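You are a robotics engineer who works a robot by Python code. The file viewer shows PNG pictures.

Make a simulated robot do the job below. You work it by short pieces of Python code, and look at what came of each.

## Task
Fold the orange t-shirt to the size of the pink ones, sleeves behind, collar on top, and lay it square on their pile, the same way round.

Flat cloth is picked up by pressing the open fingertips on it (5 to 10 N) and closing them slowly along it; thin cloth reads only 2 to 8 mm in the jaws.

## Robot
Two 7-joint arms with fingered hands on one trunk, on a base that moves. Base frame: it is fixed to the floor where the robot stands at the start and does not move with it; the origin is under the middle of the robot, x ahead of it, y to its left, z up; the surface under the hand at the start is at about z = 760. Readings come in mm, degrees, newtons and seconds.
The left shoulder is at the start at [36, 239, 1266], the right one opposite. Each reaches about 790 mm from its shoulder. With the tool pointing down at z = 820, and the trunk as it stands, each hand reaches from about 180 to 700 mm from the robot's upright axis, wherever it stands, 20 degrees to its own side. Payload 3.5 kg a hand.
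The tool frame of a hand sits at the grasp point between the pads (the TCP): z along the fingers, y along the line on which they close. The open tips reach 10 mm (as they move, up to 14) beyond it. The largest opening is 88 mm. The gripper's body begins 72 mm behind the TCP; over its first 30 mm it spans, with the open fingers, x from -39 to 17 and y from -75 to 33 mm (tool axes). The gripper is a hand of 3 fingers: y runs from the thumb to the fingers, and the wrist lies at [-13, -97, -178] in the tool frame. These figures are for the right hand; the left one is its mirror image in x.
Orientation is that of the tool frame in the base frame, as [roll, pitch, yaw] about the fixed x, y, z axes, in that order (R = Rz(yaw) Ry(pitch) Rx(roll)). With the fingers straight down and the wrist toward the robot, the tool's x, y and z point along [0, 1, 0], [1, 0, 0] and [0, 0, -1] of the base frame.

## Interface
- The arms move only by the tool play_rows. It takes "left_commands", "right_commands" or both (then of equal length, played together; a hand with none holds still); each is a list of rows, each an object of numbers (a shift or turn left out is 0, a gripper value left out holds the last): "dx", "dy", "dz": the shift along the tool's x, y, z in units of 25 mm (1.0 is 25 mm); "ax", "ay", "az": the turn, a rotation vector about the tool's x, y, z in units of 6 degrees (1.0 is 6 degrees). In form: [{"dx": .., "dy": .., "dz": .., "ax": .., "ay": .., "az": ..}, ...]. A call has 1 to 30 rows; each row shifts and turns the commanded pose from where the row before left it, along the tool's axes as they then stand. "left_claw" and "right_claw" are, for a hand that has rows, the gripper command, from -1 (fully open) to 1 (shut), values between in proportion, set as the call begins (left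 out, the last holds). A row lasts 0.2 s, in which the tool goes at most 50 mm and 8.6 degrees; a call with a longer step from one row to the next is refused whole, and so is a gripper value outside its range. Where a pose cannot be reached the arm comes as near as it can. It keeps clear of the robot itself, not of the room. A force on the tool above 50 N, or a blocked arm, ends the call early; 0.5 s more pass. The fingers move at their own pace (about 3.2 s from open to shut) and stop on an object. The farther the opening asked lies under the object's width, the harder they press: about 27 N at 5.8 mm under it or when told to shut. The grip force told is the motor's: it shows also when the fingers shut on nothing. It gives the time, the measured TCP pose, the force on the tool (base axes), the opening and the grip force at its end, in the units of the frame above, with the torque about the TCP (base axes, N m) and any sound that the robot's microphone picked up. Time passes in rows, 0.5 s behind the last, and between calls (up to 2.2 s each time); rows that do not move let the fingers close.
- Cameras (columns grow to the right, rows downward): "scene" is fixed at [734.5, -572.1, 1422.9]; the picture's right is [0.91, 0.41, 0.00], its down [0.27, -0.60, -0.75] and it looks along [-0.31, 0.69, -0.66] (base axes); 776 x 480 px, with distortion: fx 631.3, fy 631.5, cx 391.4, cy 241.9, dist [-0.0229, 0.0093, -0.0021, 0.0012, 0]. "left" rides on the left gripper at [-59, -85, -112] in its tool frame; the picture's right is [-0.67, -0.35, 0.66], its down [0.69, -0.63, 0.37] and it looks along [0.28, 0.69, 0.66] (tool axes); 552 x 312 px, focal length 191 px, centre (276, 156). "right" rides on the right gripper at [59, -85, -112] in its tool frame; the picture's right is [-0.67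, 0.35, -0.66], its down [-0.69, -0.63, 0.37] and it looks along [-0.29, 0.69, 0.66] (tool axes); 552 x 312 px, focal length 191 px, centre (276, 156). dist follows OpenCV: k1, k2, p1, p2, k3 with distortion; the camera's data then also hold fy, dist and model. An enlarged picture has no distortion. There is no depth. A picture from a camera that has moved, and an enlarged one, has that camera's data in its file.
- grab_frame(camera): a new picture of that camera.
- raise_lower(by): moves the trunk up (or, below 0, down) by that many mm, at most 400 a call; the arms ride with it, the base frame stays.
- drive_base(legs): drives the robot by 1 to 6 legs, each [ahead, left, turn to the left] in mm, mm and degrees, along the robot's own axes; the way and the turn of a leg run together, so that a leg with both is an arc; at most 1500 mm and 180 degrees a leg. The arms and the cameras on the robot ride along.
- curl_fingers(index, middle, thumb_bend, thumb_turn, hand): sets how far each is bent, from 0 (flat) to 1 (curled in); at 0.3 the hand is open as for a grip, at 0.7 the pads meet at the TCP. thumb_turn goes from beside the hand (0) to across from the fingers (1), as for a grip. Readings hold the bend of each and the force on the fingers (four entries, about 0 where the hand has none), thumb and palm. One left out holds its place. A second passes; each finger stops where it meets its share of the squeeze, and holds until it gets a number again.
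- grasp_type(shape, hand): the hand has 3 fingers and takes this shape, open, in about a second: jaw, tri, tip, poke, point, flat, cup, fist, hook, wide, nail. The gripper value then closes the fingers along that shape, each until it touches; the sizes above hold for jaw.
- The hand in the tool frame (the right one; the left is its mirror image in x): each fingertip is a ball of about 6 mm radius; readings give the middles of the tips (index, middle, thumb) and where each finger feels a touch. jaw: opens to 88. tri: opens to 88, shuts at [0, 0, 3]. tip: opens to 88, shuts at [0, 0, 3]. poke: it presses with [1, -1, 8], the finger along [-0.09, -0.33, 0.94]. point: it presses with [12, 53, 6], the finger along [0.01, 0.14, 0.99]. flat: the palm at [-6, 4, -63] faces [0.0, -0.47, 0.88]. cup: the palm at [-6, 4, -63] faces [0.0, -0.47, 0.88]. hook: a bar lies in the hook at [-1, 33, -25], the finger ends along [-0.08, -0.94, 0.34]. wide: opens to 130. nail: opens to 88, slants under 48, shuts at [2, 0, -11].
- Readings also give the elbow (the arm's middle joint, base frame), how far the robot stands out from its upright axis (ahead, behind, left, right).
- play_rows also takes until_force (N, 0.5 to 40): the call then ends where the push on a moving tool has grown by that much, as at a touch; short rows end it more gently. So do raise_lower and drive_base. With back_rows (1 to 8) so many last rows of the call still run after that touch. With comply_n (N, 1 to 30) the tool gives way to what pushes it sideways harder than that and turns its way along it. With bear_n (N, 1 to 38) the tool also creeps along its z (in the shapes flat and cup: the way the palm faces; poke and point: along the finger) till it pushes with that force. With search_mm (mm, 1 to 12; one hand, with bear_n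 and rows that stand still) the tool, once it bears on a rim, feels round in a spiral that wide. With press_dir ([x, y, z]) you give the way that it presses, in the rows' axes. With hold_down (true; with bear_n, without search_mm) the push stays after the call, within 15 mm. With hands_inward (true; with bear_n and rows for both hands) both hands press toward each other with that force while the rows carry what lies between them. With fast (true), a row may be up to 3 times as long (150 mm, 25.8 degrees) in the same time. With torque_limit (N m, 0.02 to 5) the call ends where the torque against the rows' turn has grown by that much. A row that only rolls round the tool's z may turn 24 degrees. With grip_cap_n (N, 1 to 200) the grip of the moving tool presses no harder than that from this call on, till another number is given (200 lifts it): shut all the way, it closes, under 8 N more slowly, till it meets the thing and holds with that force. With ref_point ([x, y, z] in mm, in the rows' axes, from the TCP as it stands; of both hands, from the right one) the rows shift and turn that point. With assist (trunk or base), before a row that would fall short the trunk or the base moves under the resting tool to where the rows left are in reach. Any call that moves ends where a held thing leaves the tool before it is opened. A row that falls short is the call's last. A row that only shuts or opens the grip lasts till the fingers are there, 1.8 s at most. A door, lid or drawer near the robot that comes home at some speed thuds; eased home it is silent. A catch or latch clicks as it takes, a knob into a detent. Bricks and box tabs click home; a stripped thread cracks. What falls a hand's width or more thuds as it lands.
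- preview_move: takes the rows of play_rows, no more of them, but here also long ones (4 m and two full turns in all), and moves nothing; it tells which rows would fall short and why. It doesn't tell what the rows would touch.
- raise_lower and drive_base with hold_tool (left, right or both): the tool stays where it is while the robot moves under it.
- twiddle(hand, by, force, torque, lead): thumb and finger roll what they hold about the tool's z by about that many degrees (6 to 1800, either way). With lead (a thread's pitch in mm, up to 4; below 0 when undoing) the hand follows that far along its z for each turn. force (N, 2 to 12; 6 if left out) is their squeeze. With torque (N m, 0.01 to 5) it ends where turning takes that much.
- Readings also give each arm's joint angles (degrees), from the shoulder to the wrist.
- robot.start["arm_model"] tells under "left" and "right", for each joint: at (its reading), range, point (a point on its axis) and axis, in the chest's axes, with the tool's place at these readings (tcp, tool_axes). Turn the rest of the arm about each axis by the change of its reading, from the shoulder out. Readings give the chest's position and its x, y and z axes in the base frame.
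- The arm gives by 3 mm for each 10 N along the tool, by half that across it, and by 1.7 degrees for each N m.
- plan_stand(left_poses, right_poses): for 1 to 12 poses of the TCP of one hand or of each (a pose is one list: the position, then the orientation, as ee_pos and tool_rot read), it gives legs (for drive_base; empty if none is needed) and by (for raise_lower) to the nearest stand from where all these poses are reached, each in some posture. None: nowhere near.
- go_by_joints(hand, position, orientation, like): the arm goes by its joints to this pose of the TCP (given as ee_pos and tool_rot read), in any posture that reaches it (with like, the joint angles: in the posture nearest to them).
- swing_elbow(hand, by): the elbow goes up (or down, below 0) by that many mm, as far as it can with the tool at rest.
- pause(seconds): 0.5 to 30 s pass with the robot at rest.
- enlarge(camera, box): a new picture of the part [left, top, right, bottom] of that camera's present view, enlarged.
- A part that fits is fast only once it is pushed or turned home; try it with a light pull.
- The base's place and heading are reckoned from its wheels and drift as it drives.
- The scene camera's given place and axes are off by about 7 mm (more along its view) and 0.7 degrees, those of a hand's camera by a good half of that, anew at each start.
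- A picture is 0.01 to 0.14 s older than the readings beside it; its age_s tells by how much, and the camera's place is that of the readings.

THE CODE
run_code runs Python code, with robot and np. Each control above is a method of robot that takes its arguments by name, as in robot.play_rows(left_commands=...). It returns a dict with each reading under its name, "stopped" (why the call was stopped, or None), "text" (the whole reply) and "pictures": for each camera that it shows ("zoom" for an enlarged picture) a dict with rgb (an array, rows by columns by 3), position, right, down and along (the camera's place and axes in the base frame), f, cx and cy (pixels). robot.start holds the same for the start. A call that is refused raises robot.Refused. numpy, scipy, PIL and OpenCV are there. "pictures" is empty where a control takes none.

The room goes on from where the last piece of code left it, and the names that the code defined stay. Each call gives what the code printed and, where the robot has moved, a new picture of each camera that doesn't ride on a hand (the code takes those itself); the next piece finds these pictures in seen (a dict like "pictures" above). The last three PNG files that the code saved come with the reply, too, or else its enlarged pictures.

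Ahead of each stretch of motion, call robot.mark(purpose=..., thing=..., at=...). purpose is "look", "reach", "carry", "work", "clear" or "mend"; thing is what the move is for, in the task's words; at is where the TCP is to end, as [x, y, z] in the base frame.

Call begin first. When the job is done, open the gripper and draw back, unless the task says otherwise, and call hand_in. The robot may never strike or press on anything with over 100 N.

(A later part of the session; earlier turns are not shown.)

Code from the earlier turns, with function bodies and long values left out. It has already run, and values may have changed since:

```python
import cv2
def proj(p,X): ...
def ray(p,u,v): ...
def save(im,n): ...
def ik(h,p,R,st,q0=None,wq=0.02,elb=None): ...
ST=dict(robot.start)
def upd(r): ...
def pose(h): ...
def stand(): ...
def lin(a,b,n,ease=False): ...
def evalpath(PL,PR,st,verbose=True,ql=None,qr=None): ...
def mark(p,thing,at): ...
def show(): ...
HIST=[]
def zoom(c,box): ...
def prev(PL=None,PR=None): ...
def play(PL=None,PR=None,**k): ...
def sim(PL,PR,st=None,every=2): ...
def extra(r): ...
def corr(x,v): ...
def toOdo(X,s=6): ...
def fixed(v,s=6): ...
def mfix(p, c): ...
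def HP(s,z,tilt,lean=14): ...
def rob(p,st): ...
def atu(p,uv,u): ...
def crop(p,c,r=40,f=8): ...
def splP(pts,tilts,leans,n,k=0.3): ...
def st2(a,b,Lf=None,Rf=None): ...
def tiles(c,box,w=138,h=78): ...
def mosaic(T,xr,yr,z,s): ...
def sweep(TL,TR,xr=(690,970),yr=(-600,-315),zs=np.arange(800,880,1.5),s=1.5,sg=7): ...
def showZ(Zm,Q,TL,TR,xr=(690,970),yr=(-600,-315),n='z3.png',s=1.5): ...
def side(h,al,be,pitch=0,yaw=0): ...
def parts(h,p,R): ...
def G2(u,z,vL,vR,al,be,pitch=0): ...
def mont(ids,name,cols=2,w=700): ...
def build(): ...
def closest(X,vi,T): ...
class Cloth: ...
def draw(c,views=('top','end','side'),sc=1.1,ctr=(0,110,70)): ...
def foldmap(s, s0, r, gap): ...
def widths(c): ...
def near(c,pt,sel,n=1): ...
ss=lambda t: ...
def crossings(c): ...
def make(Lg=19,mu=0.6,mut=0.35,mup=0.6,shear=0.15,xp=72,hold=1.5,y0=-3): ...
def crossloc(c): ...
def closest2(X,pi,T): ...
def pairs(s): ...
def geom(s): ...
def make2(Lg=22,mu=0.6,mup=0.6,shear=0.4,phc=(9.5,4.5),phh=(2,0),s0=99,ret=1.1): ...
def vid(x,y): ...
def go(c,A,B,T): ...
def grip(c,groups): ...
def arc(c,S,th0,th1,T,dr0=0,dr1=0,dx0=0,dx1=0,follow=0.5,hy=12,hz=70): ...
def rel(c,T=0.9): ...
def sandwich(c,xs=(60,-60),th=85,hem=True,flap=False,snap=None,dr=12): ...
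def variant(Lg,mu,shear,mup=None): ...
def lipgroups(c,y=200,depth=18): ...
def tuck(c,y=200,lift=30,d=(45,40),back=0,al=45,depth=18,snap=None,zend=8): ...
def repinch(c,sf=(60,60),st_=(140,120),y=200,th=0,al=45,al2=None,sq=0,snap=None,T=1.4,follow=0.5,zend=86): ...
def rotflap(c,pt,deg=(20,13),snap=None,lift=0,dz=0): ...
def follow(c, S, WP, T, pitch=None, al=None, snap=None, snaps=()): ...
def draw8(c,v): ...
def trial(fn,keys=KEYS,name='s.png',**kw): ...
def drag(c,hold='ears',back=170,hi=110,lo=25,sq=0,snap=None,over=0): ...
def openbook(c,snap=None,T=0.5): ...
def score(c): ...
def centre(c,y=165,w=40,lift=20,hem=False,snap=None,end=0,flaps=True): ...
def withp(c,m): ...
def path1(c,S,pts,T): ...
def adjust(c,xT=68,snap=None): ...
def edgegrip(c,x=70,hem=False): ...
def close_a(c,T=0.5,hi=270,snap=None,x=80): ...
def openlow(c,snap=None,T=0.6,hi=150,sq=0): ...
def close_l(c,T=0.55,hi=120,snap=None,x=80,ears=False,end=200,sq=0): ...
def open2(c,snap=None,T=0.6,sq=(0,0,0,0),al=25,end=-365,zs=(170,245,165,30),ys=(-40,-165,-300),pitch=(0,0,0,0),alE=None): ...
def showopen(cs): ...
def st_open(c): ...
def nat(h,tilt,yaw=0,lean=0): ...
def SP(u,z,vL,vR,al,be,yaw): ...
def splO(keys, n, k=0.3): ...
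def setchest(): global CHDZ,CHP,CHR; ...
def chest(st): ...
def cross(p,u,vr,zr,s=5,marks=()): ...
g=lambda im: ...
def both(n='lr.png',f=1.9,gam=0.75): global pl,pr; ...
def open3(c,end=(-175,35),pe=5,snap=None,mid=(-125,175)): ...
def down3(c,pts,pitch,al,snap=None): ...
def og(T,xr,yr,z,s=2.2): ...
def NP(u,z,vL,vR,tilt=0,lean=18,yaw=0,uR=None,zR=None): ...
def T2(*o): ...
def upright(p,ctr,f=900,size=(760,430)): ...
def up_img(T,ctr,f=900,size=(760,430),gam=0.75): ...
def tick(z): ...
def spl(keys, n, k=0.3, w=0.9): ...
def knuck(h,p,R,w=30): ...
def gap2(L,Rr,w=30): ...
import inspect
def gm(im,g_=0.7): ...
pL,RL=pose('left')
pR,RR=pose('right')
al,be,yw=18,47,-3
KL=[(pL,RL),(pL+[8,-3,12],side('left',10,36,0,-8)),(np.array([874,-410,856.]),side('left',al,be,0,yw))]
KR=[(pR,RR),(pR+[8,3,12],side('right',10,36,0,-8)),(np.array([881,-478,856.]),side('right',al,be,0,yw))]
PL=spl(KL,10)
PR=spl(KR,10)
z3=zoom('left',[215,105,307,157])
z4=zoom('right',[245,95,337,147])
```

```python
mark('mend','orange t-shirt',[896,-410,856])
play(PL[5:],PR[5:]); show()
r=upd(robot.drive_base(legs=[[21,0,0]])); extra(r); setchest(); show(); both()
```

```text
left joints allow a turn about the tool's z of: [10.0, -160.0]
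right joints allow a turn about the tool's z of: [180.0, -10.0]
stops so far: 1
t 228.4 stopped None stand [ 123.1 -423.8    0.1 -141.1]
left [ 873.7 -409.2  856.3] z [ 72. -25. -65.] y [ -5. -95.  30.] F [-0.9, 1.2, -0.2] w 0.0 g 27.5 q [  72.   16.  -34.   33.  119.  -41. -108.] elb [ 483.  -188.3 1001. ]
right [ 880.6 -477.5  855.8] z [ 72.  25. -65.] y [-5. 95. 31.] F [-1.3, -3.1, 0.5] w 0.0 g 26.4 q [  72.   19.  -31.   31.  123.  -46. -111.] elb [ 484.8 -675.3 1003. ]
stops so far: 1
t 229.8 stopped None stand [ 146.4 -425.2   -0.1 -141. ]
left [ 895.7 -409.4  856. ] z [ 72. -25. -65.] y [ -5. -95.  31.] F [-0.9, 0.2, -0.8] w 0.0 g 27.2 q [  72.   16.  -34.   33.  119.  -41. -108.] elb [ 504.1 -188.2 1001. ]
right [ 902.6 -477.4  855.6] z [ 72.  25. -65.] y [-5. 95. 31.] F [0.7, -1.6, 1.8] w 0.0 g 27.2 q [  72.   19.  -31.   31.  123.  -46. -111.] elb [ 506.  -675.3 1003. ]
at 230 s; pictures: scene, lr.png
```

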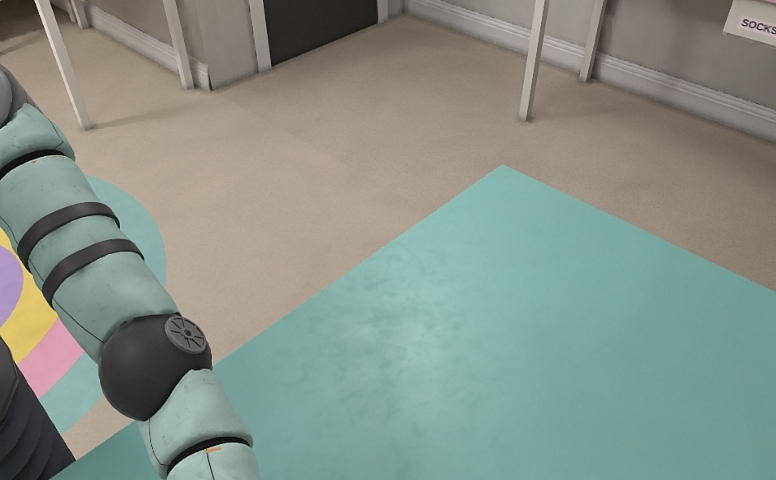

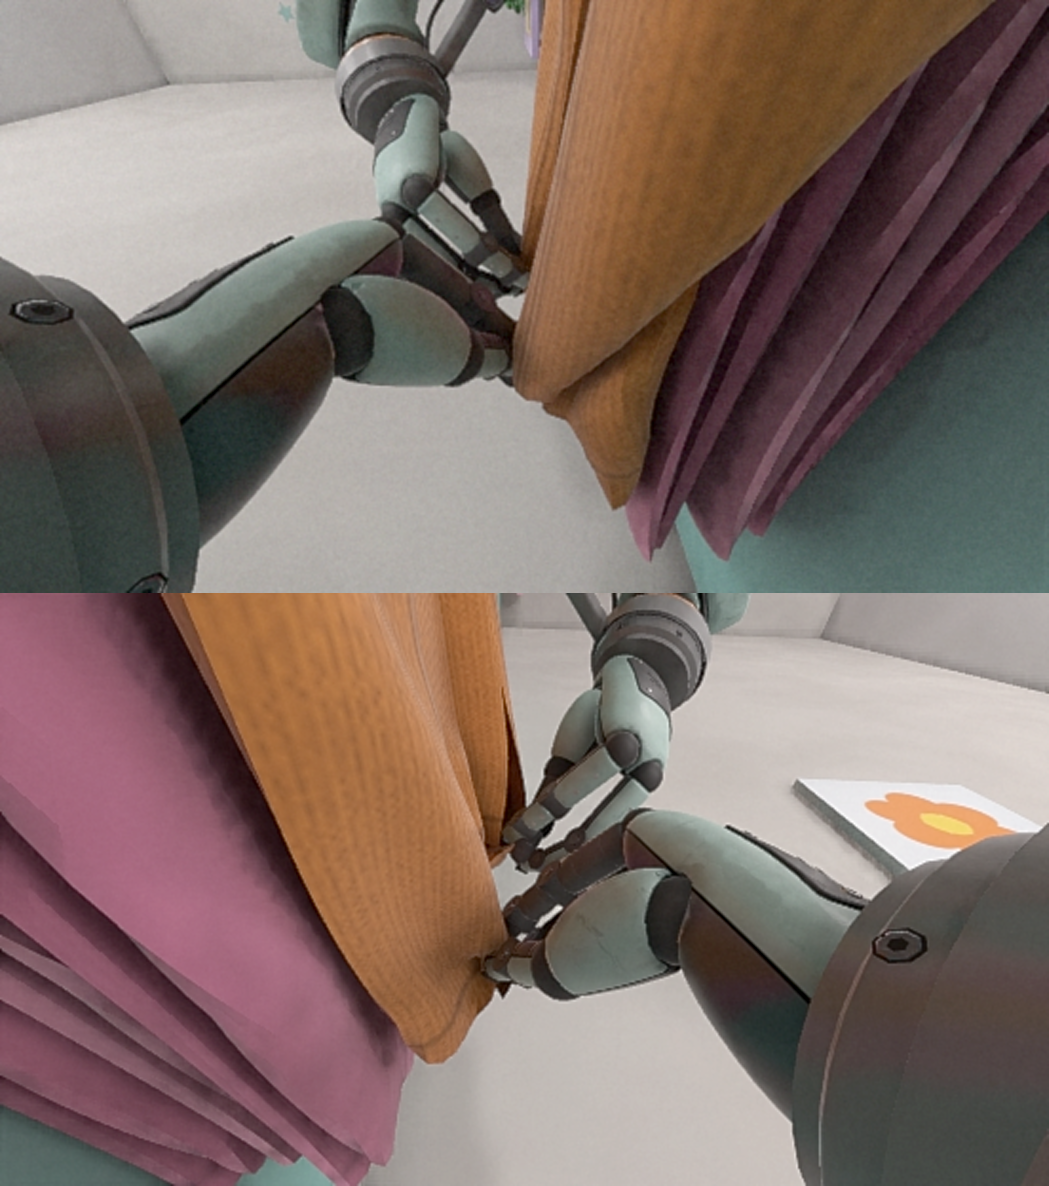

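```python
TL=tiles('left',[240,0,552,312]); TR=tiles('right',[0,0,312,312])
print(TL[0]['position'],TR[0]['position'])
a1=og(TL,(700,990),(-600,-300),820,2.2); a2=og(TR,(700,990),(-600,-300),820,2.2)
save(np.hstack([a1,a2]),'o.png')
qa=up_img(TL,np.array([900,-385,830.]),450,(760,430)); qb=up_img(TR,np.array([900,-500,830.]),450,(760,430))
ZF=[qa,qb]; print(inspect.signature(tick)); save(np.vstack([tick(qa),tick(qb)]),'u.png')
```

```text
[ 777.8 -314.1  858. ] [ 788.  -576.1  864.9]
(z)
at 230 s; pictures: o.png, u.png
```

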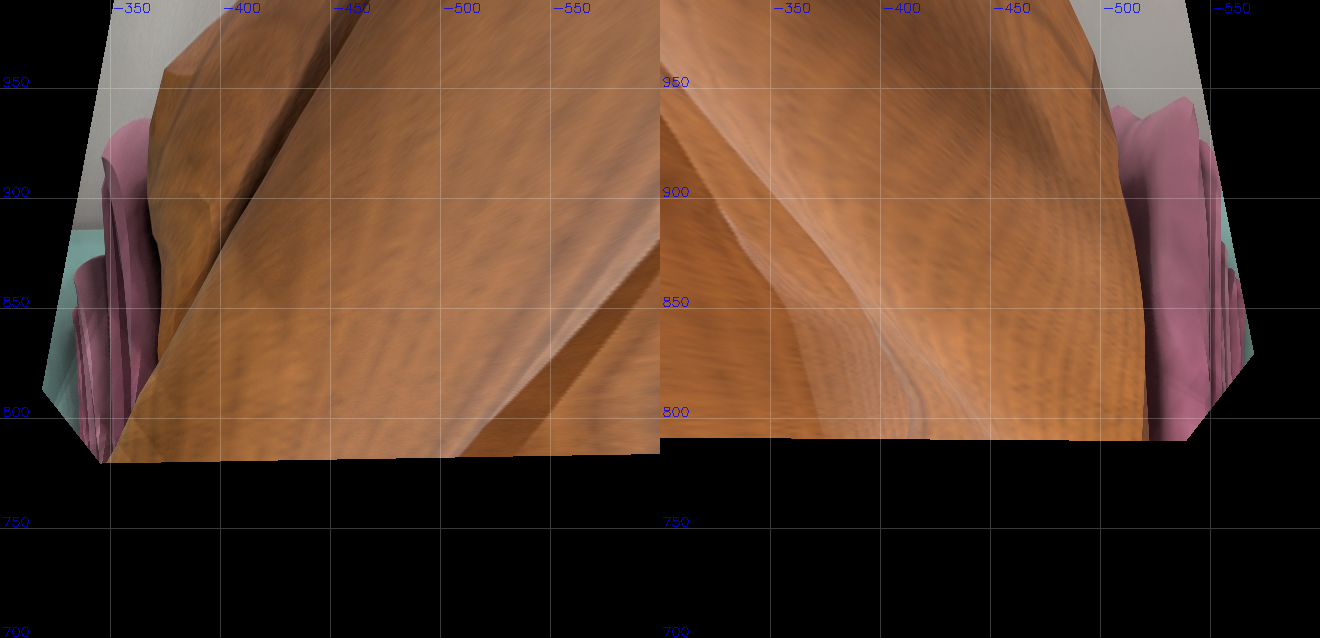

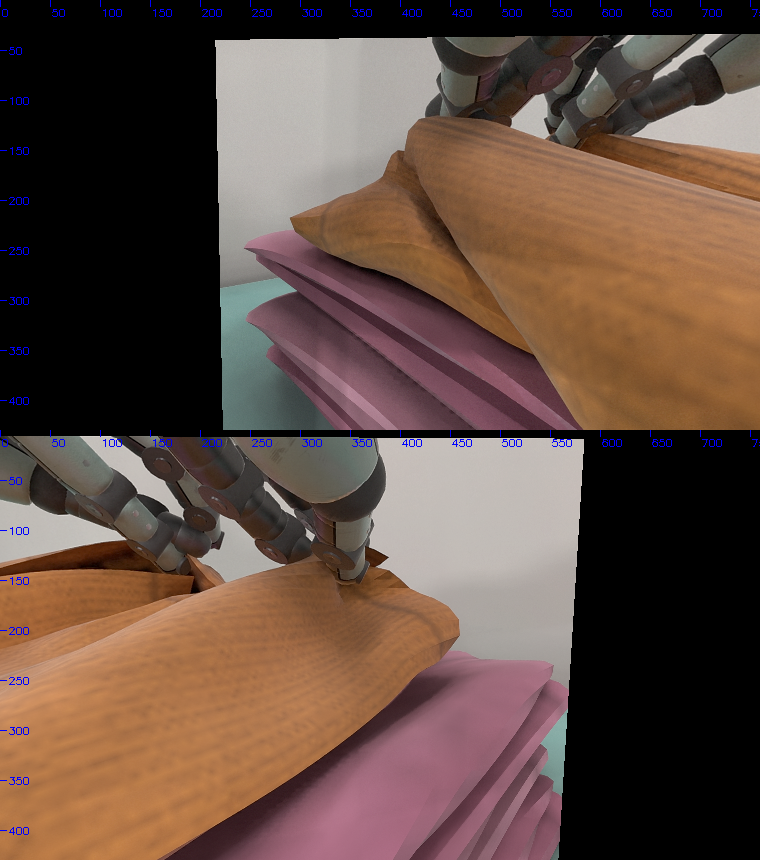

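```python
qa=up_img(TL,np.array([850,-440,840.]),520,(1100,430)); qb=up_img(TR,np.array([850,-445,840.]),520,(1100,430))
ZF=[qa,qb]; save(np.vstack([tick(qa),tick(qb)]),'u.png')
```

```text
at 230 s; pictures: u.png
```

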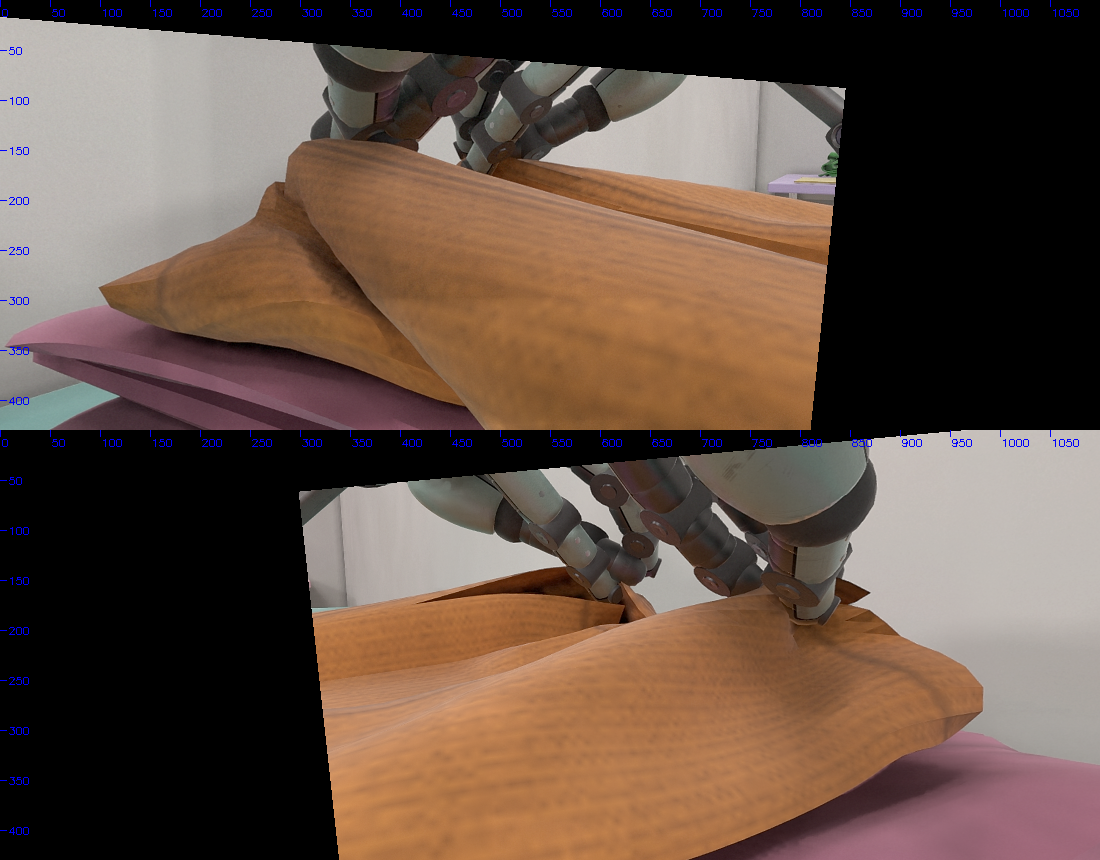

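```python
def atv_(q,x,y,v):
    d=ray(q,x,y); t=(v-q['position'][1])/d[1]; return (q['position']+t*d).round(0)
def atz_(q,x,y,z):
    d=ray(q,x,y); t=(z-q['position'][2])/d[2]; return (q['position']+t*d).round(0)
for v in(-350,-360,-370): print('Lcorner',atv_(qa,100,288,v))
for v in(-515,-525,-535): print('Rcorner',atv_(qb,983,283,v),atv_(qb,983,257,v))
for xy in[(610,195),(550,203),(480,222),(400,240),(330,252)]: print('ridge',xy,[atv_(qb,*xy,v) for v in(-430,-445,-460)])
for xy in[(620,177),(520,165),(420,174),(320,188)]: print('Lflap edge top',xy,[atv_(qb,*xy,v) for v in(-410,-420)])
for xy in[(760,158),(600,200),(500,240),(330,320)]: print('Rflap',xy,[atv_(qb,*xy,v) for v in(-470,-480,-490)])
```

```text
Lcorner [ 885. -350.  835.]
Lcorner [ 914. -360.  829.]
Lcorner [ 944. -370.  823.]
Rcorner [ 926. -515.  830.] [ 924. -515.  836.]
Rcorner [ 903. -525.  835.] [ 902. -525.  841.]
Rcorner [ 881. -535.  841.] [ 880. -535.  845.]
ridge (610, 195) [array([ 879., -430.,  842.]), array([ 870., -445.,  845.]), array([ 860., -460.,  847.])]
ridge (550, 203) [array([ 857., -430.,  841.]), array([ 850., -445.,  843.]), array([ 843., -460.,  846.])]
ridge (480, 222) [array([ 834., -430.,  837.]), array([ 829., -445.,  840.]), array([ 825., -460.,  843.])]
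ridge (400, 240) [array([ 811., -430.,  833.]), array([ 808., -445.,  837.]), array([ 806., -460.,  840.])]
ridge (330, 252) [array([ 793., -430.,  832.]), array([ 792., -445.,  835.]), array([ 792., -460.,  839.])]
Lflap edge top (620, 177) [array([ 896., -410.,  846.]), array([ 889., -420.,  847.])]
Lflap edge top (520, 165) [array([ 855., -410.,  852.]), array([ 851., -420.,  852.])]
Lflap edge top (420, 174) [array([ 821., -410.,  850.]), array([ 819., -420.,  851.])]
Lflap edge top (320, 188) [array([ 792., -410.,  847.]), array([ 792., -420.,  848.])]
Rflap (760, 158) [array([ 903., -470.,  856.]), array([ 892., -480.,  857.]), array([ 881., -490.,  858.])]
Rflap (600, 200) [array([ 851., -470.,  847.]), array([ 845., -480.,  849.]), array([ 839., -490.,  851.])]
Rflap (500, 240) [array([ 826., -470.,  840.]), array([ 822., -480.,  842.]), array([ 819., -490.,  845.])]
Rflap (330, 320) [array([ 791., -470.,  827.]), array([ 790., -480.,  831.]), array([ 790., -490.,  834.])]
at 230 s; pictures: none, as the robot has not moved
```

```python
for (al,be,yw,zz,uu) in [(12,55,-3,850,910),(10,55,0,842,905),(10,58,0,842,908),(8,58,0,842,908),(10,60,3,842,910),(6,60,0,842,908),(6,62,0,842,912)]:
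    L=(np.array([uu,-404,zz],float),side('left',al,be,0,yw)); R_=(np.array([uu+6,-484,zz],float),side('right',al,be,0,yw))
    print(al,be,yw,zz,uu,'gap',round(gap2(L,R_,0),1),round(gap2(L,R_,30),1),{k:v.round(0) for k,v in parts('right',*R_).items()})
    print('   ',end=' '); evalpath([L],[R_],stand(),True,ST['left_joint angles'],ST['right_joint angles'])
print(ST['stands out'],ST['trunk travel left (down, up)'],ST['chest position'])
```

```text
12 55 -3 850 910 gap 34.1 14.3 {'cam': array([ 795., -577.,  848.]), 'camback': array([ 775., -598.,  848.]), 'wrist': array([ 784., -609.,  940.]), 'thumbroot': array([ 866., -553.,  874.])}
    L [  73   13  -31   28  117  -36 -122] 0.0 elb [ 507 -203 1000] | R [  72   17  -30   28  121  -40 -124] 0.0 elb [ 509 -664 1001] gap 26
10 55 0 842 905 gap 24.5 9.3 {'cam': array([ 785., -570.,  843.]), 'camback': array([ 764., -591.,  843.]), 'wrist': array([ 773., -599.,  936.]), 'thumbroot': array([ 858., -550.,  868.])}
    L [  70   15  -39   36  109  -28 -111] 0.0 elb [ 503 -189  989] | R [  69   19  -36   36  113  -32 -115] 0.0 elb [ 502 -679  988] gap 17
10 58 0 842 908 gap 23.2 8.6 {'cam': array([ 788., -569.,  836.]), 'camback': array([ 766., -590.,  836.]), 'wrist': array([ 770., -598.,  929.]), 'thumbroot': array([ 859., -549.,  866.])}
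    L [  69   14  -36   36  109  -26 -117] 0.0 elb [ 500 -192  984] | R [  68   18  -33   36  114  -30 -121] 0.0 elb [ 499 -677  982] gap 17
8 58 0 842 908 gap 21.2 7.9 {'cam': array([ 788., -569.,  839.]), 'camback': array([ 766., -590.,  840.]), 'wrist': array([ 770., -595.,  933.]), 'thumbroot': array([ 859., -548.,  868.])}
    L [  70   15  -39   36  107  -25 -114] 0.0 elb [ 501 -190  987] | R [  68   19  -36   37  111  -29 -118] 0.0 elb [ 500 -679  985] gap 14
10 60 3 842 910 gap 15.1 4.1 {'cam': array([ 785., -562.,  832.]), 'camback': array([ 762., -581.,  831.]), 'wrist': array([ 763., -589.,  924.]), 'thumbroot': array([ 856., -546.,  864.])}
    L [  68   15  -39   39  104  -19 -114] 0.0 elb [ 497 -189  979] | R [  66   19  -36   40  109  -23 -119] 0.0 elb [ 495 -680  976] gap 10
6 60 0 842 908 gap 18.8 7.0 {'cam': array([ 788., -569.,  838.]), 'camback': array([ 766., -589.,  838.]), 'wrist': array([ 766., -591.,  932.]), 'thumbroot': array([ 858., -547.,  868.])}
    L [  70   16  -41   38  103  -23 -113] 0.0 elb [ 501 -187  985] | R [  68   19  -38   39  108  -27 -118] 0.0 elb [ 499 -682  983] gap 11
6 62 0 842 912 gap 18.3 6.7 {'cam': array([ 791., -569.,  834.]), 'camback': array([ 770., -589.,  833.]), 'wrist': array([ 767., -590.,  926.]), 'thumbroot': array([ 861., -547.,  866.])}
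    L [  69   14  -38   36  106  -22 -120] 0.0 elb [ 499 -194  983] | R [  67   18  -35   37  110  -27 -124] 0.0 elb [ 498 -675  980] gap 11
[780.0, 260.0, 310.0, 330.0] [-198.0, 256.0] [23.5, -458.1, 1120.1]
at 230 s; pictures: none, as the robot has not moved
```

```python
pL,RL=pose('left'); pR,RR=pose('right')
K1=SP(909,853,-407,-481,14,55,-6); K2=SP(905,841,-404,-485,11,55,-8)
KL=[(pL,RL),K1[0],K2[0]]; KR=[(pR,RR),(K1[1][0]+[6,0,0],K1[1][1]),(K2[1][0]+[6,0,0],K2[1][1])]
PL=spl(KL,8); PR=spl(KR,8)
print([round(gap2(l,r_,0)) for l,r_ in zip(PL,PR)],gap2(PL[-1],PR[-1],20),gap2(PL[-1],PR[-1],30), {k:v.round(0) for k,v in parts('right',*PR[-1]).items()},{k:v.round(0) for k,v in parts('left',*PL[-1]).items()})
pv=prev(PL,PR); sim(PL,PR)
```

```text
[34, 34, 35, 36, 38, 41, 44, 46] 31.805589100048962 22.084848548279467 {'cam': array([ 799., -588.,  840.]), 'camback': array([ 780., -611.,  841.]), 'wrist': array([ 790., -620.,  933.]), 'thumbroot': array([ 867., -558.,  866.])} {'cam': array([ 793., -301.,  840.]), 'camback': array([ 774., -278.,  841.]), 'wrist': array([ 784., -269.,  933.]), 'thumbroot': array([ 861., -331.,  866.])}
{'left_commands': (np.float64(5.0), np.float64(1.9)), 'right_commands': (np.float64(5.2), np.float64(1.9))}
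every row is in reach
L [  75   12  -29   23  122  -43 -119] 0.0 elb [ 512 -209 1012] | R [  75   15  -27   21  126  -48 -121] 0.0 elb [ 515 -654 1016] gap 25
L [  77   11  -26   18  124  -44 -128] 0.0 elb [ 514 -220 1019] | R [  77   14  -25   15  128  -49 -130] 0.0 elb [ 518 -642 1025] gap 27
L [  77   10  -25   16  125  -45 -132] 0.0 elb [ 514 -223 1021] | R [  78   13  -24   11  129  -51 -135] 0.2 elb [ 519 -638 1030] gap 30
L [  78    9  -24   12  126  -47 -136] 0.1 elb [ 515 -229 1026] | R [  78   13  -25   11  130  -51 -136] 0.7 elb [ 518 -638 1028] gap 35
at 230 s; pictures: scene
```

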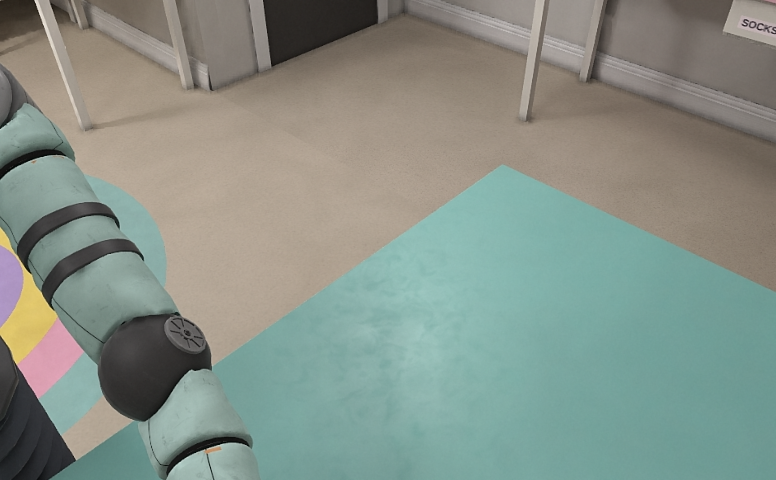

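```python
mark('mend','orange t-shirt',PL[-1][0])
play(PL,PR); show(); both()
TL=tiles('left',[240,0,552,312]); TR=tiles('right',[0,0,312,312])
qa=up_img(TL,np.array([880,-410,835.]),480,(1100,430)); qb=up_img(TR,np.array([880,-480,835.]),480,(1100,430))
ZF=[qa,qb]; save(np.vstack([tick(qa),tick(qb)]),'u.png')
```

```text
left joints allow a turn about the tool's z of: [0.0, -80.0]
right joints allow a turn about the tool's z of: [90.0, 0.0]
stops so far: 1
t 232.6 stopped None stand [ 146.3 -425.3   -0.1 -141.1]
left [ 905.9 -404.9  840.6] z [ 79. -23. -56.] y [-14. -97.  19.] F [-2.2, 0.8, -0.4] w 0.0 g 26.4 q [  77.   10.  -25.   16.  123.  -46. -132.] elb [ 510.7 -222.  1019. ]
right [ 911.4 -485.3  840.5] z [ 80.  22. -56.] y [-14.  97.  19.] F [0.1, -1.3, 1.0] w 0.0 g 26.6 q [  75.   14.  -24.   17.  126.  -50. -133.] elb [ 511.6 -648.9 1017. ]
at 233 s; pictures: scene, lr.png, u.png
```

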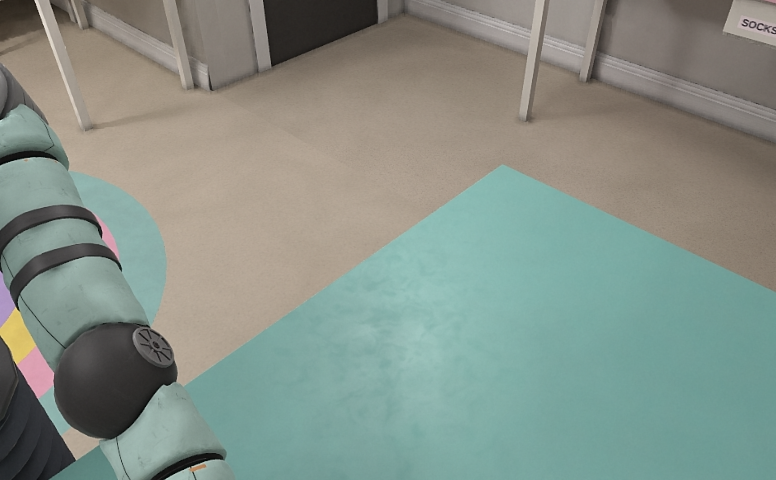

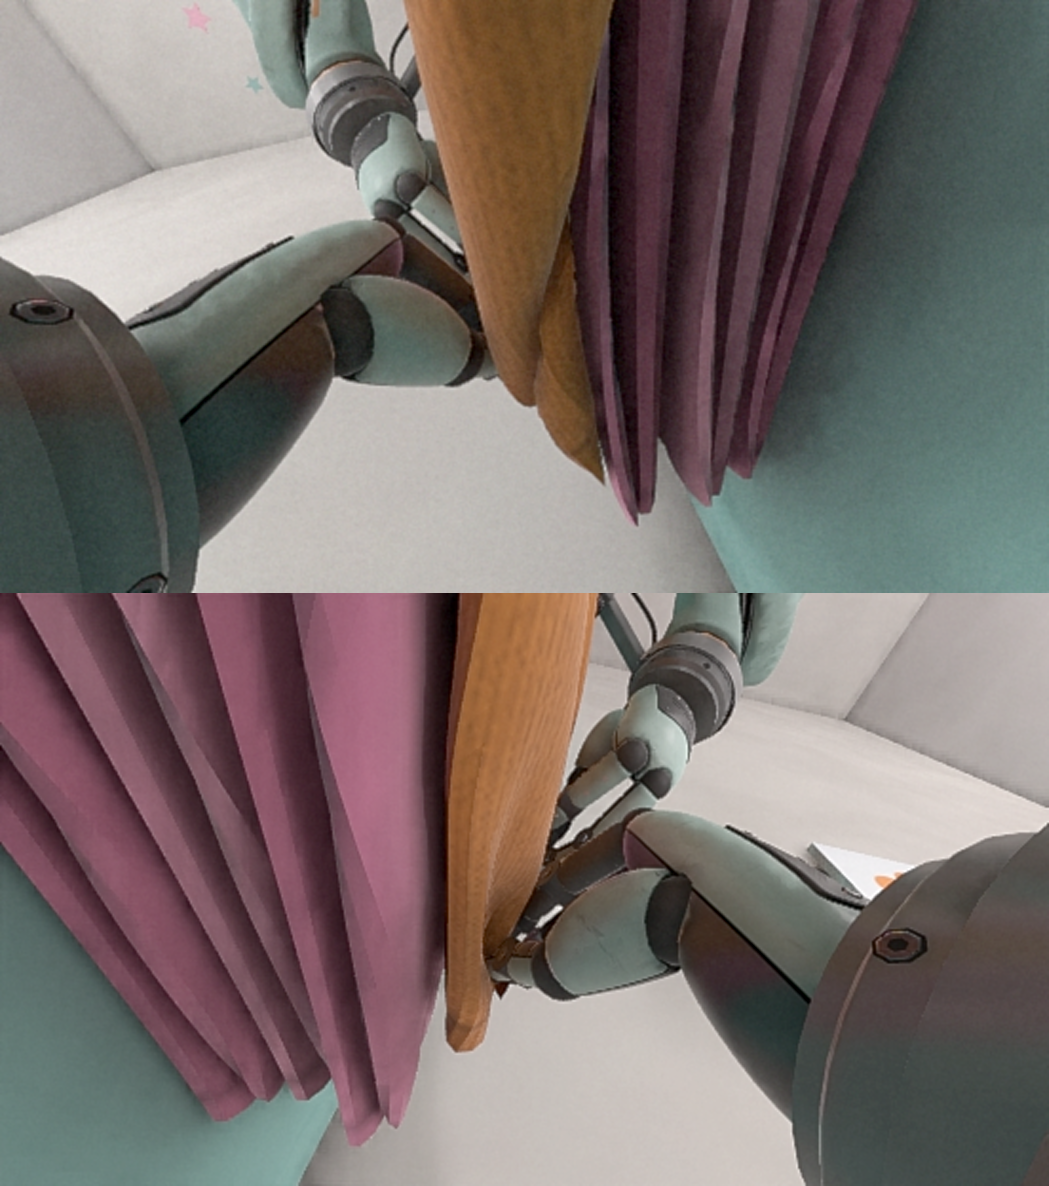

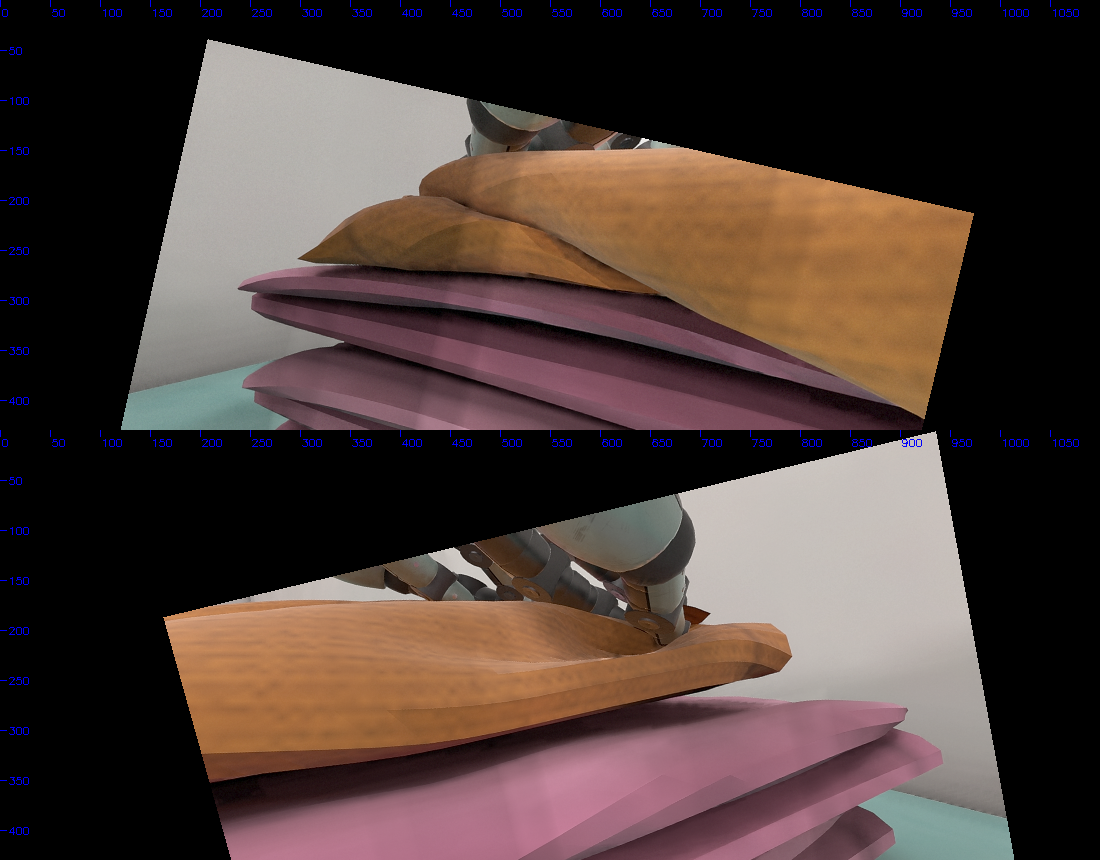

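```python
hl=[x for x in HIST if x[1]=='left'][-3:]; hr=[x for x in HIST if x[1]=='right'][-3:]
print([(x[0],x[2]['position'].round(0)) for x in hl+hr])
def crs(p,u,vr,zr,s=4):
    vv,zz=np.meshgrid(np.arange(vr[1],vr[0],-1/s),np.arange(zr[1],zr[0],-1/s)); Pw=np.stack([np.full_like(vv,u),vv,zz],-1)
    uv=np.nan_to_num(proj(p,Pw),nan=-10).astype(np.float32); return cv2.remap(p['rgb'],uv[...,0],uv[...,1],cv2.INTER_CUBIC)
rows_=[]
for u in(810,850,890):
    ims=[]
    for (H_,vr) in((hl,(-420,-310)),(hr,(-580,-470))):
        A=crs(H_[-1][2],u,vr,(800,865)).astype(float); B=crs(H_[-2][2],u,vr,(800,865)).astype(float)
        im=gm(((A+B)/2).astype(np.uint8)).copy()
        for v in range(int(vr[0]//10*10),vr[1],10):
            c=int((vr[1]-v)*4); cv2.line(im,(c,0),(c,8),(255,255,255),1)
            if v%20==0: cv2.putText(im,str(v),(c-18,20),0,0.4,(255,255,255),1)
        for z_ in range(800,865,10): r_=int((865-z_)*4); cv2.line(im,(0,r_),(8,r_),(255,255,255),1); cv2.putText(im,str(z_),(10,r_+4),0,0.4,(255,255,255),1)
        ims.append(im)
    rows_.append(np.hstack(ims))
save(np.vstack(rows_),'c.png')
```

```text
[(225.6, array([ 738., -289.,  881.])), (229.8, array([ 778., -313.,  862.])), (232.6, array([ 793., -302.,  840.])), (225.6, array([ 745., -600.,  881.])), (229.8, array([ 785., -575.,  862.])), (232.6, array([ 799., -589.,  840.]))]
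at 233 s; pictures: c.png
```

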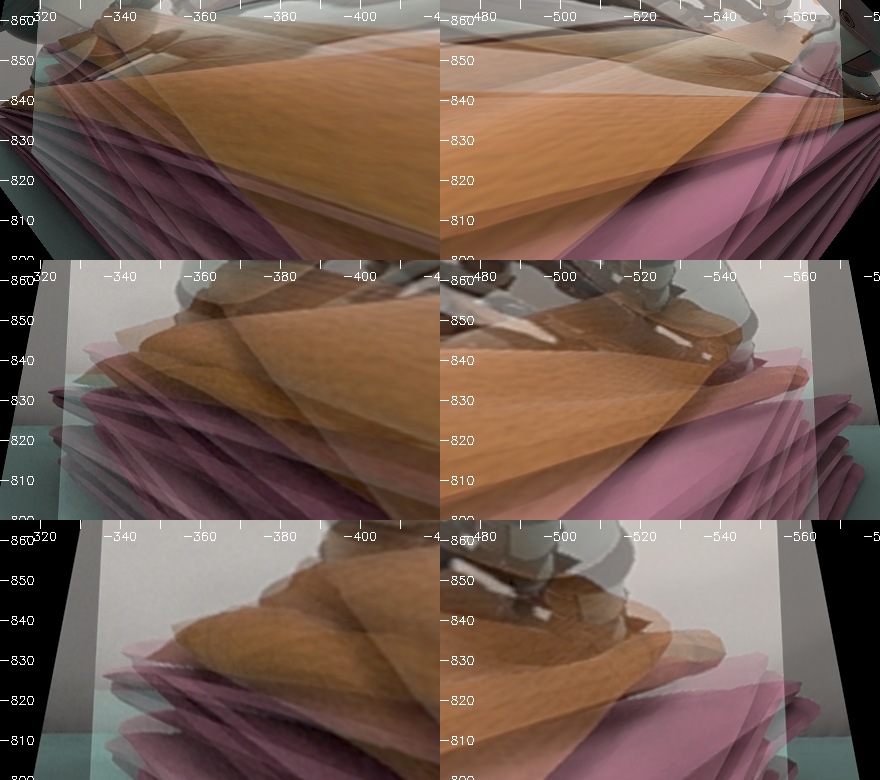

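```python
pL,RL=pose('left'); pR,RR=pose('right')
R1=(np.array([909,-498,838.]),side('right',10,55,0,-6)); L1=(pL+[0,0,-2],RL)
PL=lin((pL,RL),L1,3); PR=lin((pR,RR),R1,3)
pv=prev(PL,PR)
for (al,be,yw) in [(0,10,0),(0,20,0),(-10,15,0),(0,20,-15),(0,20,15),(5,25,0)]:
    L,R_=SP(650,930,-340,-580,al,be,yw); print(al,be,yw,end=' '); evalpath([L],[R_],stand(),True,ST['left_joint angles'],ST['right_joint angles'])
print(robot.start['arm_model']['right'])
```

```text
{'left_commands': (np.float64(0.7), np.float64(0.0)), 'right_commands': (np.float64(4.4), np.float64(0.7))}
every row is in reach
0 10 0 L [ 70  54 -50 105 112 -75 -13] 0.0 elb [ 469  -11 1060] | R [ 63  64 -44 105 120 -76 -23] 0.0 elb [ 432 -880 1068] gap 164
0 20 0 L [ 66  56 -48 112  99 -70 -12] 0.0 elb [ 458    1 1052] | R [ 56  64 -37 113 108 -72 -24] 0.0 elb [ 415 -889 1047] gap 164
-10 15 0 L [ 74  52 -53 107 105 -83  -5] 0.1 elb [ 482  -25 1072] | R [ 68  63 -48 110 111 -82 -15] 0.1 elb [ 444 -871 1079] gap 142
0 20 -15 L [ 66  54 -46 106 114 -75 -33] 0.1 elb [ 462   -6 1048] | R [ 59  63 -39 106 122 -78 -43] 0.1 elb [ 424 -883 1052] gap 176
0 20 15 L [ 58  47 -37 117  86 -87  11] 0.0 elb [452 -22 999] | R [ 53  61 -34 119  93 -76   0] 0.0 elb [ 412 -885 1031] gap 153
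5 25 0 L [ 55  52 -37 116  92 -71 -15] 0.0 elb [ 436    2 1005] | R [ 54  68 -40 116 104 -58 -31] 0.0 elb [ 397 -905 1057] gap 174
{'at': [24.06, 31.59, -9.33, 134.12, 80.74, -141.77, 89.84], 'range': [[-66.0, 170.0], [-23.0, 147.0], [-147.0, 147.0], [2.0, 144.0], [-164.0, 164.0], [-164.0, 164.0], [-172.0, 172.0]], 'point': [[37.2, -172.0, 1.3], [45.3, -238.9, 3.0], [81.1, -284.0, -66.6], [191.2, -381.9, -220.1], [252.8, -338.2, -160.9], [327.1, -234.6, -14.2], [362.0, -234.5, -56.7]], 'axis': [[-0.0007, -0.9551, 0.2963], [-0.9123, -0.1208, -0.3914], [0.3965, -0.4996, -0.7701], [0.0467, -0.8269, 0.5605], [0.3821, 0.5332, 0.7548], [0.9864, -0.0014, 0.1644], [0.6357, 0.0017, -0.7719]], 'slides': [False, False, False, False, False, False, False], 'tcp': [431.5, -221.6, -187.7], 'tool_axes': [[-0.0013, 1.0, 0.0012], [0.9991, 0.0012, 0.0431], [0.0431, 0.0012, -0.9991]]}
at 233 s; pictures: scene
```

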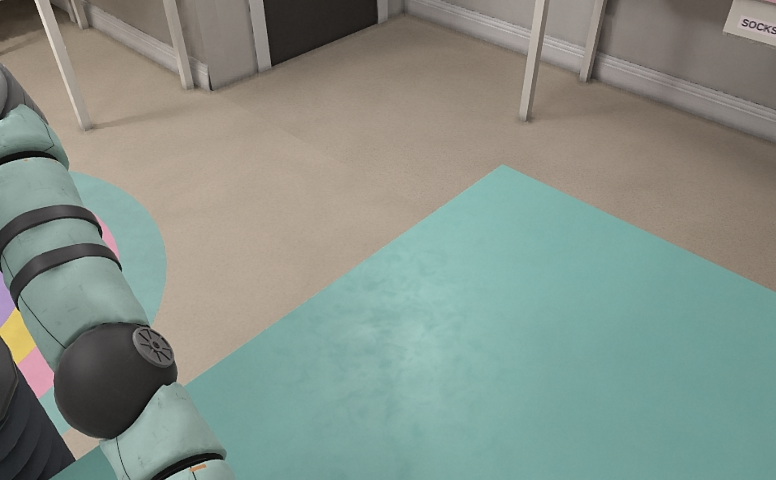

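```python
mark('mend','orange t-shirt',R1[0])
play(PL,PR); show()
r=upd(robot.play_rows(left_commands=[{}]*4,right_commands=[{}]*4,left_claw=0.35,right_claw=0.35)); extra(r); show(); both()
```

```text
left joints allow a turn about the tool's z of: [0.0, -80.0]
right joints allow a turn about the tool's z of: [90.0, -10.0]
stops so far: 1
t 233.8 stopped None stand [ 146.3 -425.3   -0.1 -141.1]
left [ 905.6 -404.6  838.9] z [ 80. -22. -56.] y [-14. -97.  19.] F [-1.0, 0.5, -0.3] w 0.0 g 27.0 q [  77.   10.  -25.   15.  124.  -46. -133.] elb [ 510.1 -223.2 1020. ]
right [ 907.9 -497.6  838.7] z [ 80.  19. -56.] y [-11.  98.  17.] F [1.9, -1.3, 3.1] w 0.0 g 26.6 q [  70.   18.  -29.   30.  121.  -45. -124.] elb [ 502.3 -676.6  996. ]
left joints allow a turn about the tool's z of: [0.0, -80.0]
right joints allow a turn about the tool's z of: [90.0, -10.0]
stops so far: 1
t 236.2 stopped None stand [ 146.3 -425.3   -0.1 -141.2]
left [ 905.7 -404.8  838.7] z [ 79. -23. -56.] y [-14. -97.  19.] F [-1.0, 0.7, -0.9] w 12.9 g 1.1 q [  77.   10.  -25.   15.  124.  -46. -133.] elb [ 510.1 -223.2 1020. ]
right [ 908.1 -497.8  838.6] z [ 80.  19. -56.] y [-11.  98.  17.] F [1.5, -1.7, 2.1] w 30.4 g 0.0 q [  70.   18.  -29.   30.  121.  -45. -124.] elb [ 502.3 -676.6  996. ]
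at 236 s; pictures: scene, lr.png
```

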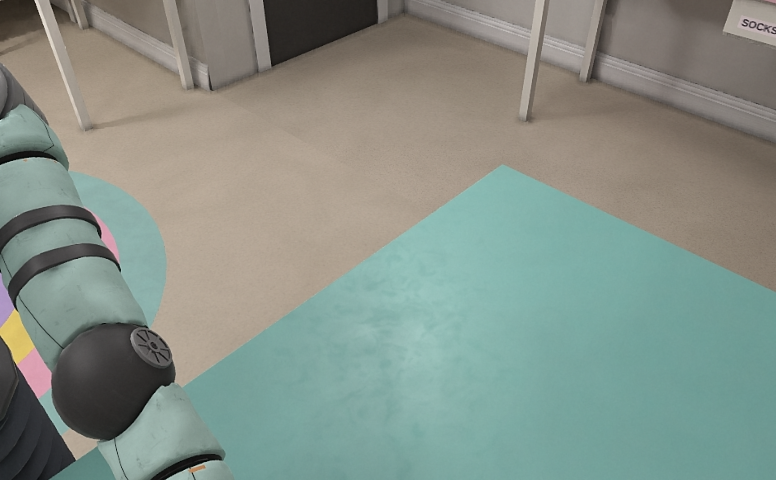

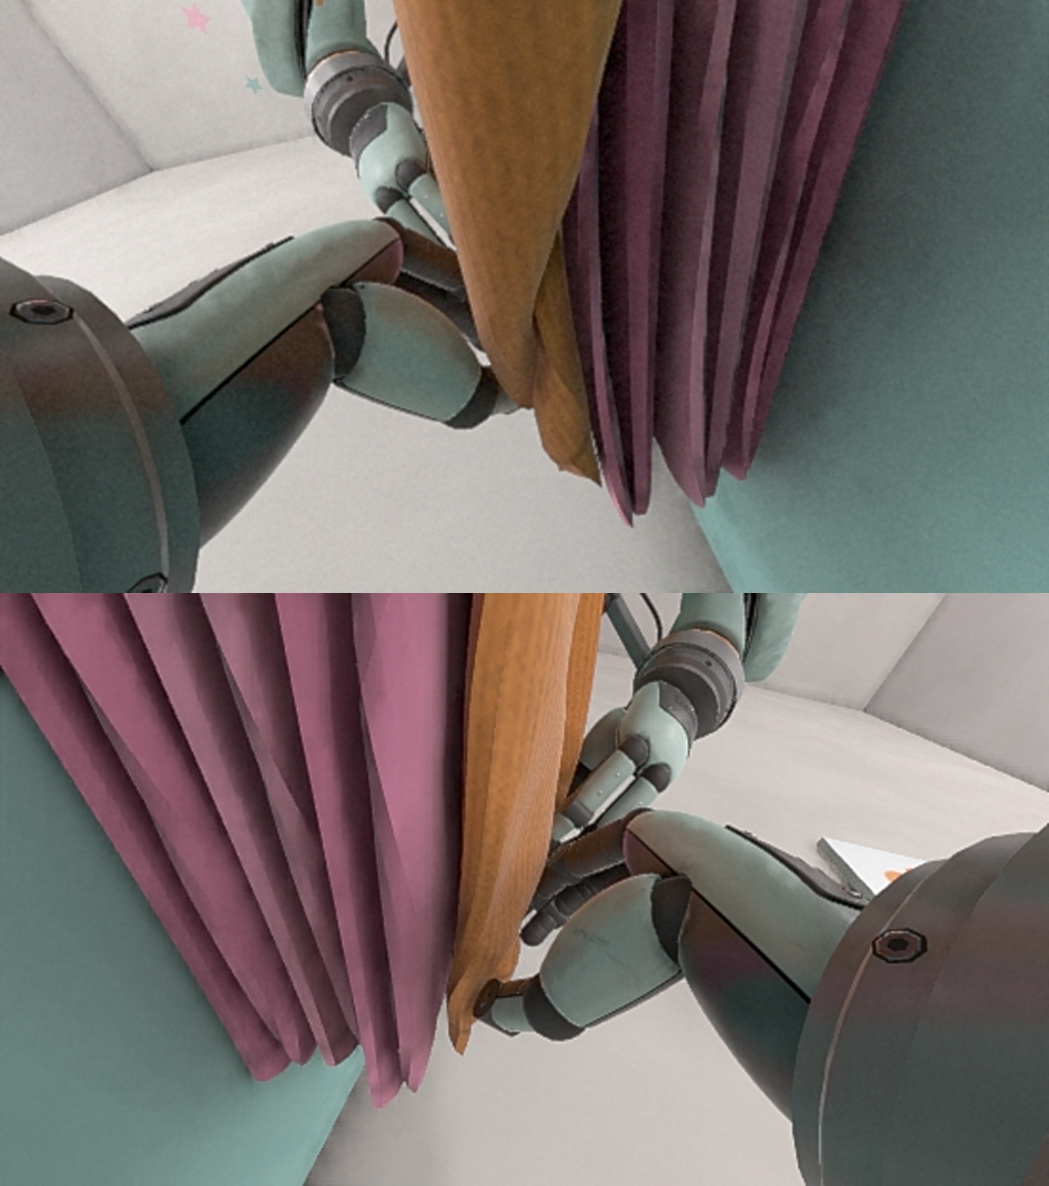

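```python
for k in ['left_fingertips','right_fingertips','left_bend','right_bend','left_finger forces']: print(k,ST[k])
z1=zoom('right',[250,95,342,147]); z2=zoom('left',[215,160,307,222]); save(gm(np.hstack([z1['rgb'],z2['rgb']])),'z.png')
```

```text
left_fingertips [[-4.7, 15.1, 2.9], [9.4, 9.9, 1.8], [0.3, -8.4, 2.4]]
right_fingertips [[5.7, 20.9, 3.0], [-8.2, 19.8, 3.4], [0.0, -21.0, 2.2]]
left_bend [0.62, 0.67, 0.65, 1.0]
right_bend [0.57, 0.57, 0.56, 1.0]
left_finger forces [0.0, 0.0, 0.2, 0.1, 0.0, 0.0]
at 236 s; pictures: z.png
```

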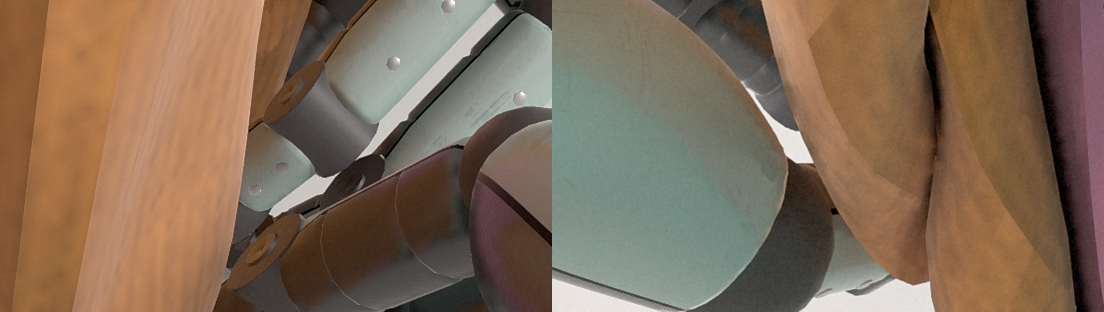

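```python
pL,RL=pose('left'); pR,RR=pose('right')
V=SP(790,935,-365,-535,3,28,-3)
KL=[(pL,RL),(pL+[-8,-1,28],side('left',11,52,0,-8)),V[0]]; KR=[(pR,RR),(pR+[-8,1,28],side('right',10,52,0,-6)),V[1]]
PL=spl(KL,10); PR=spl(KR,10)
print([round(gap2(l,r_,30)) for l,r_ in zip(PL,PR)])
pv=prev(PL,PR)
if 'every row' in pv['text']:
    mark('mend','orange t-shirt',V[0][0]); play(PL,PR); show(); both()
```

```text
[31, 31, 32, 35, 41, 51, 62, 75, 88, 100]
{'left_commands': (np.float64(19.0), np.float64(3.4)), 'right_commands': (np.float64(19.2), np.float64(3.4))}
every row is in reach
left joints allow a turn about the tool's z of: [200.0, -180.0]
right joints allow a turn about the tool's z of: [200.0, -200.0]
stops so far: 1
t 239.8 stopped None stand [ 146.3 -425.3   -0.1 -141.5]
left [ 787.9 -365.2  935.2] z [ 47.  -7. -88.] y [  -5. -100.    5.] F [-0.9, 0.6, -0.2] w 27.7 g 0.0 q [ 79.  44. -57.  78. 108. -58. -44.] elb [ 501.5  -66.2 1074. ]
right [ 790.  -534.1  936.1] z [ 47.   7. -88.] y [ -5. 100.   5.] F [-0.6, -3.4, 0.5] w 30.4 g 0.1 q [ 76.  51. -56.  79. 114. -59. -50.] elb [ 486.5 -812.5 1079. ]
at 240 s; pictures: scene, lr.png
```

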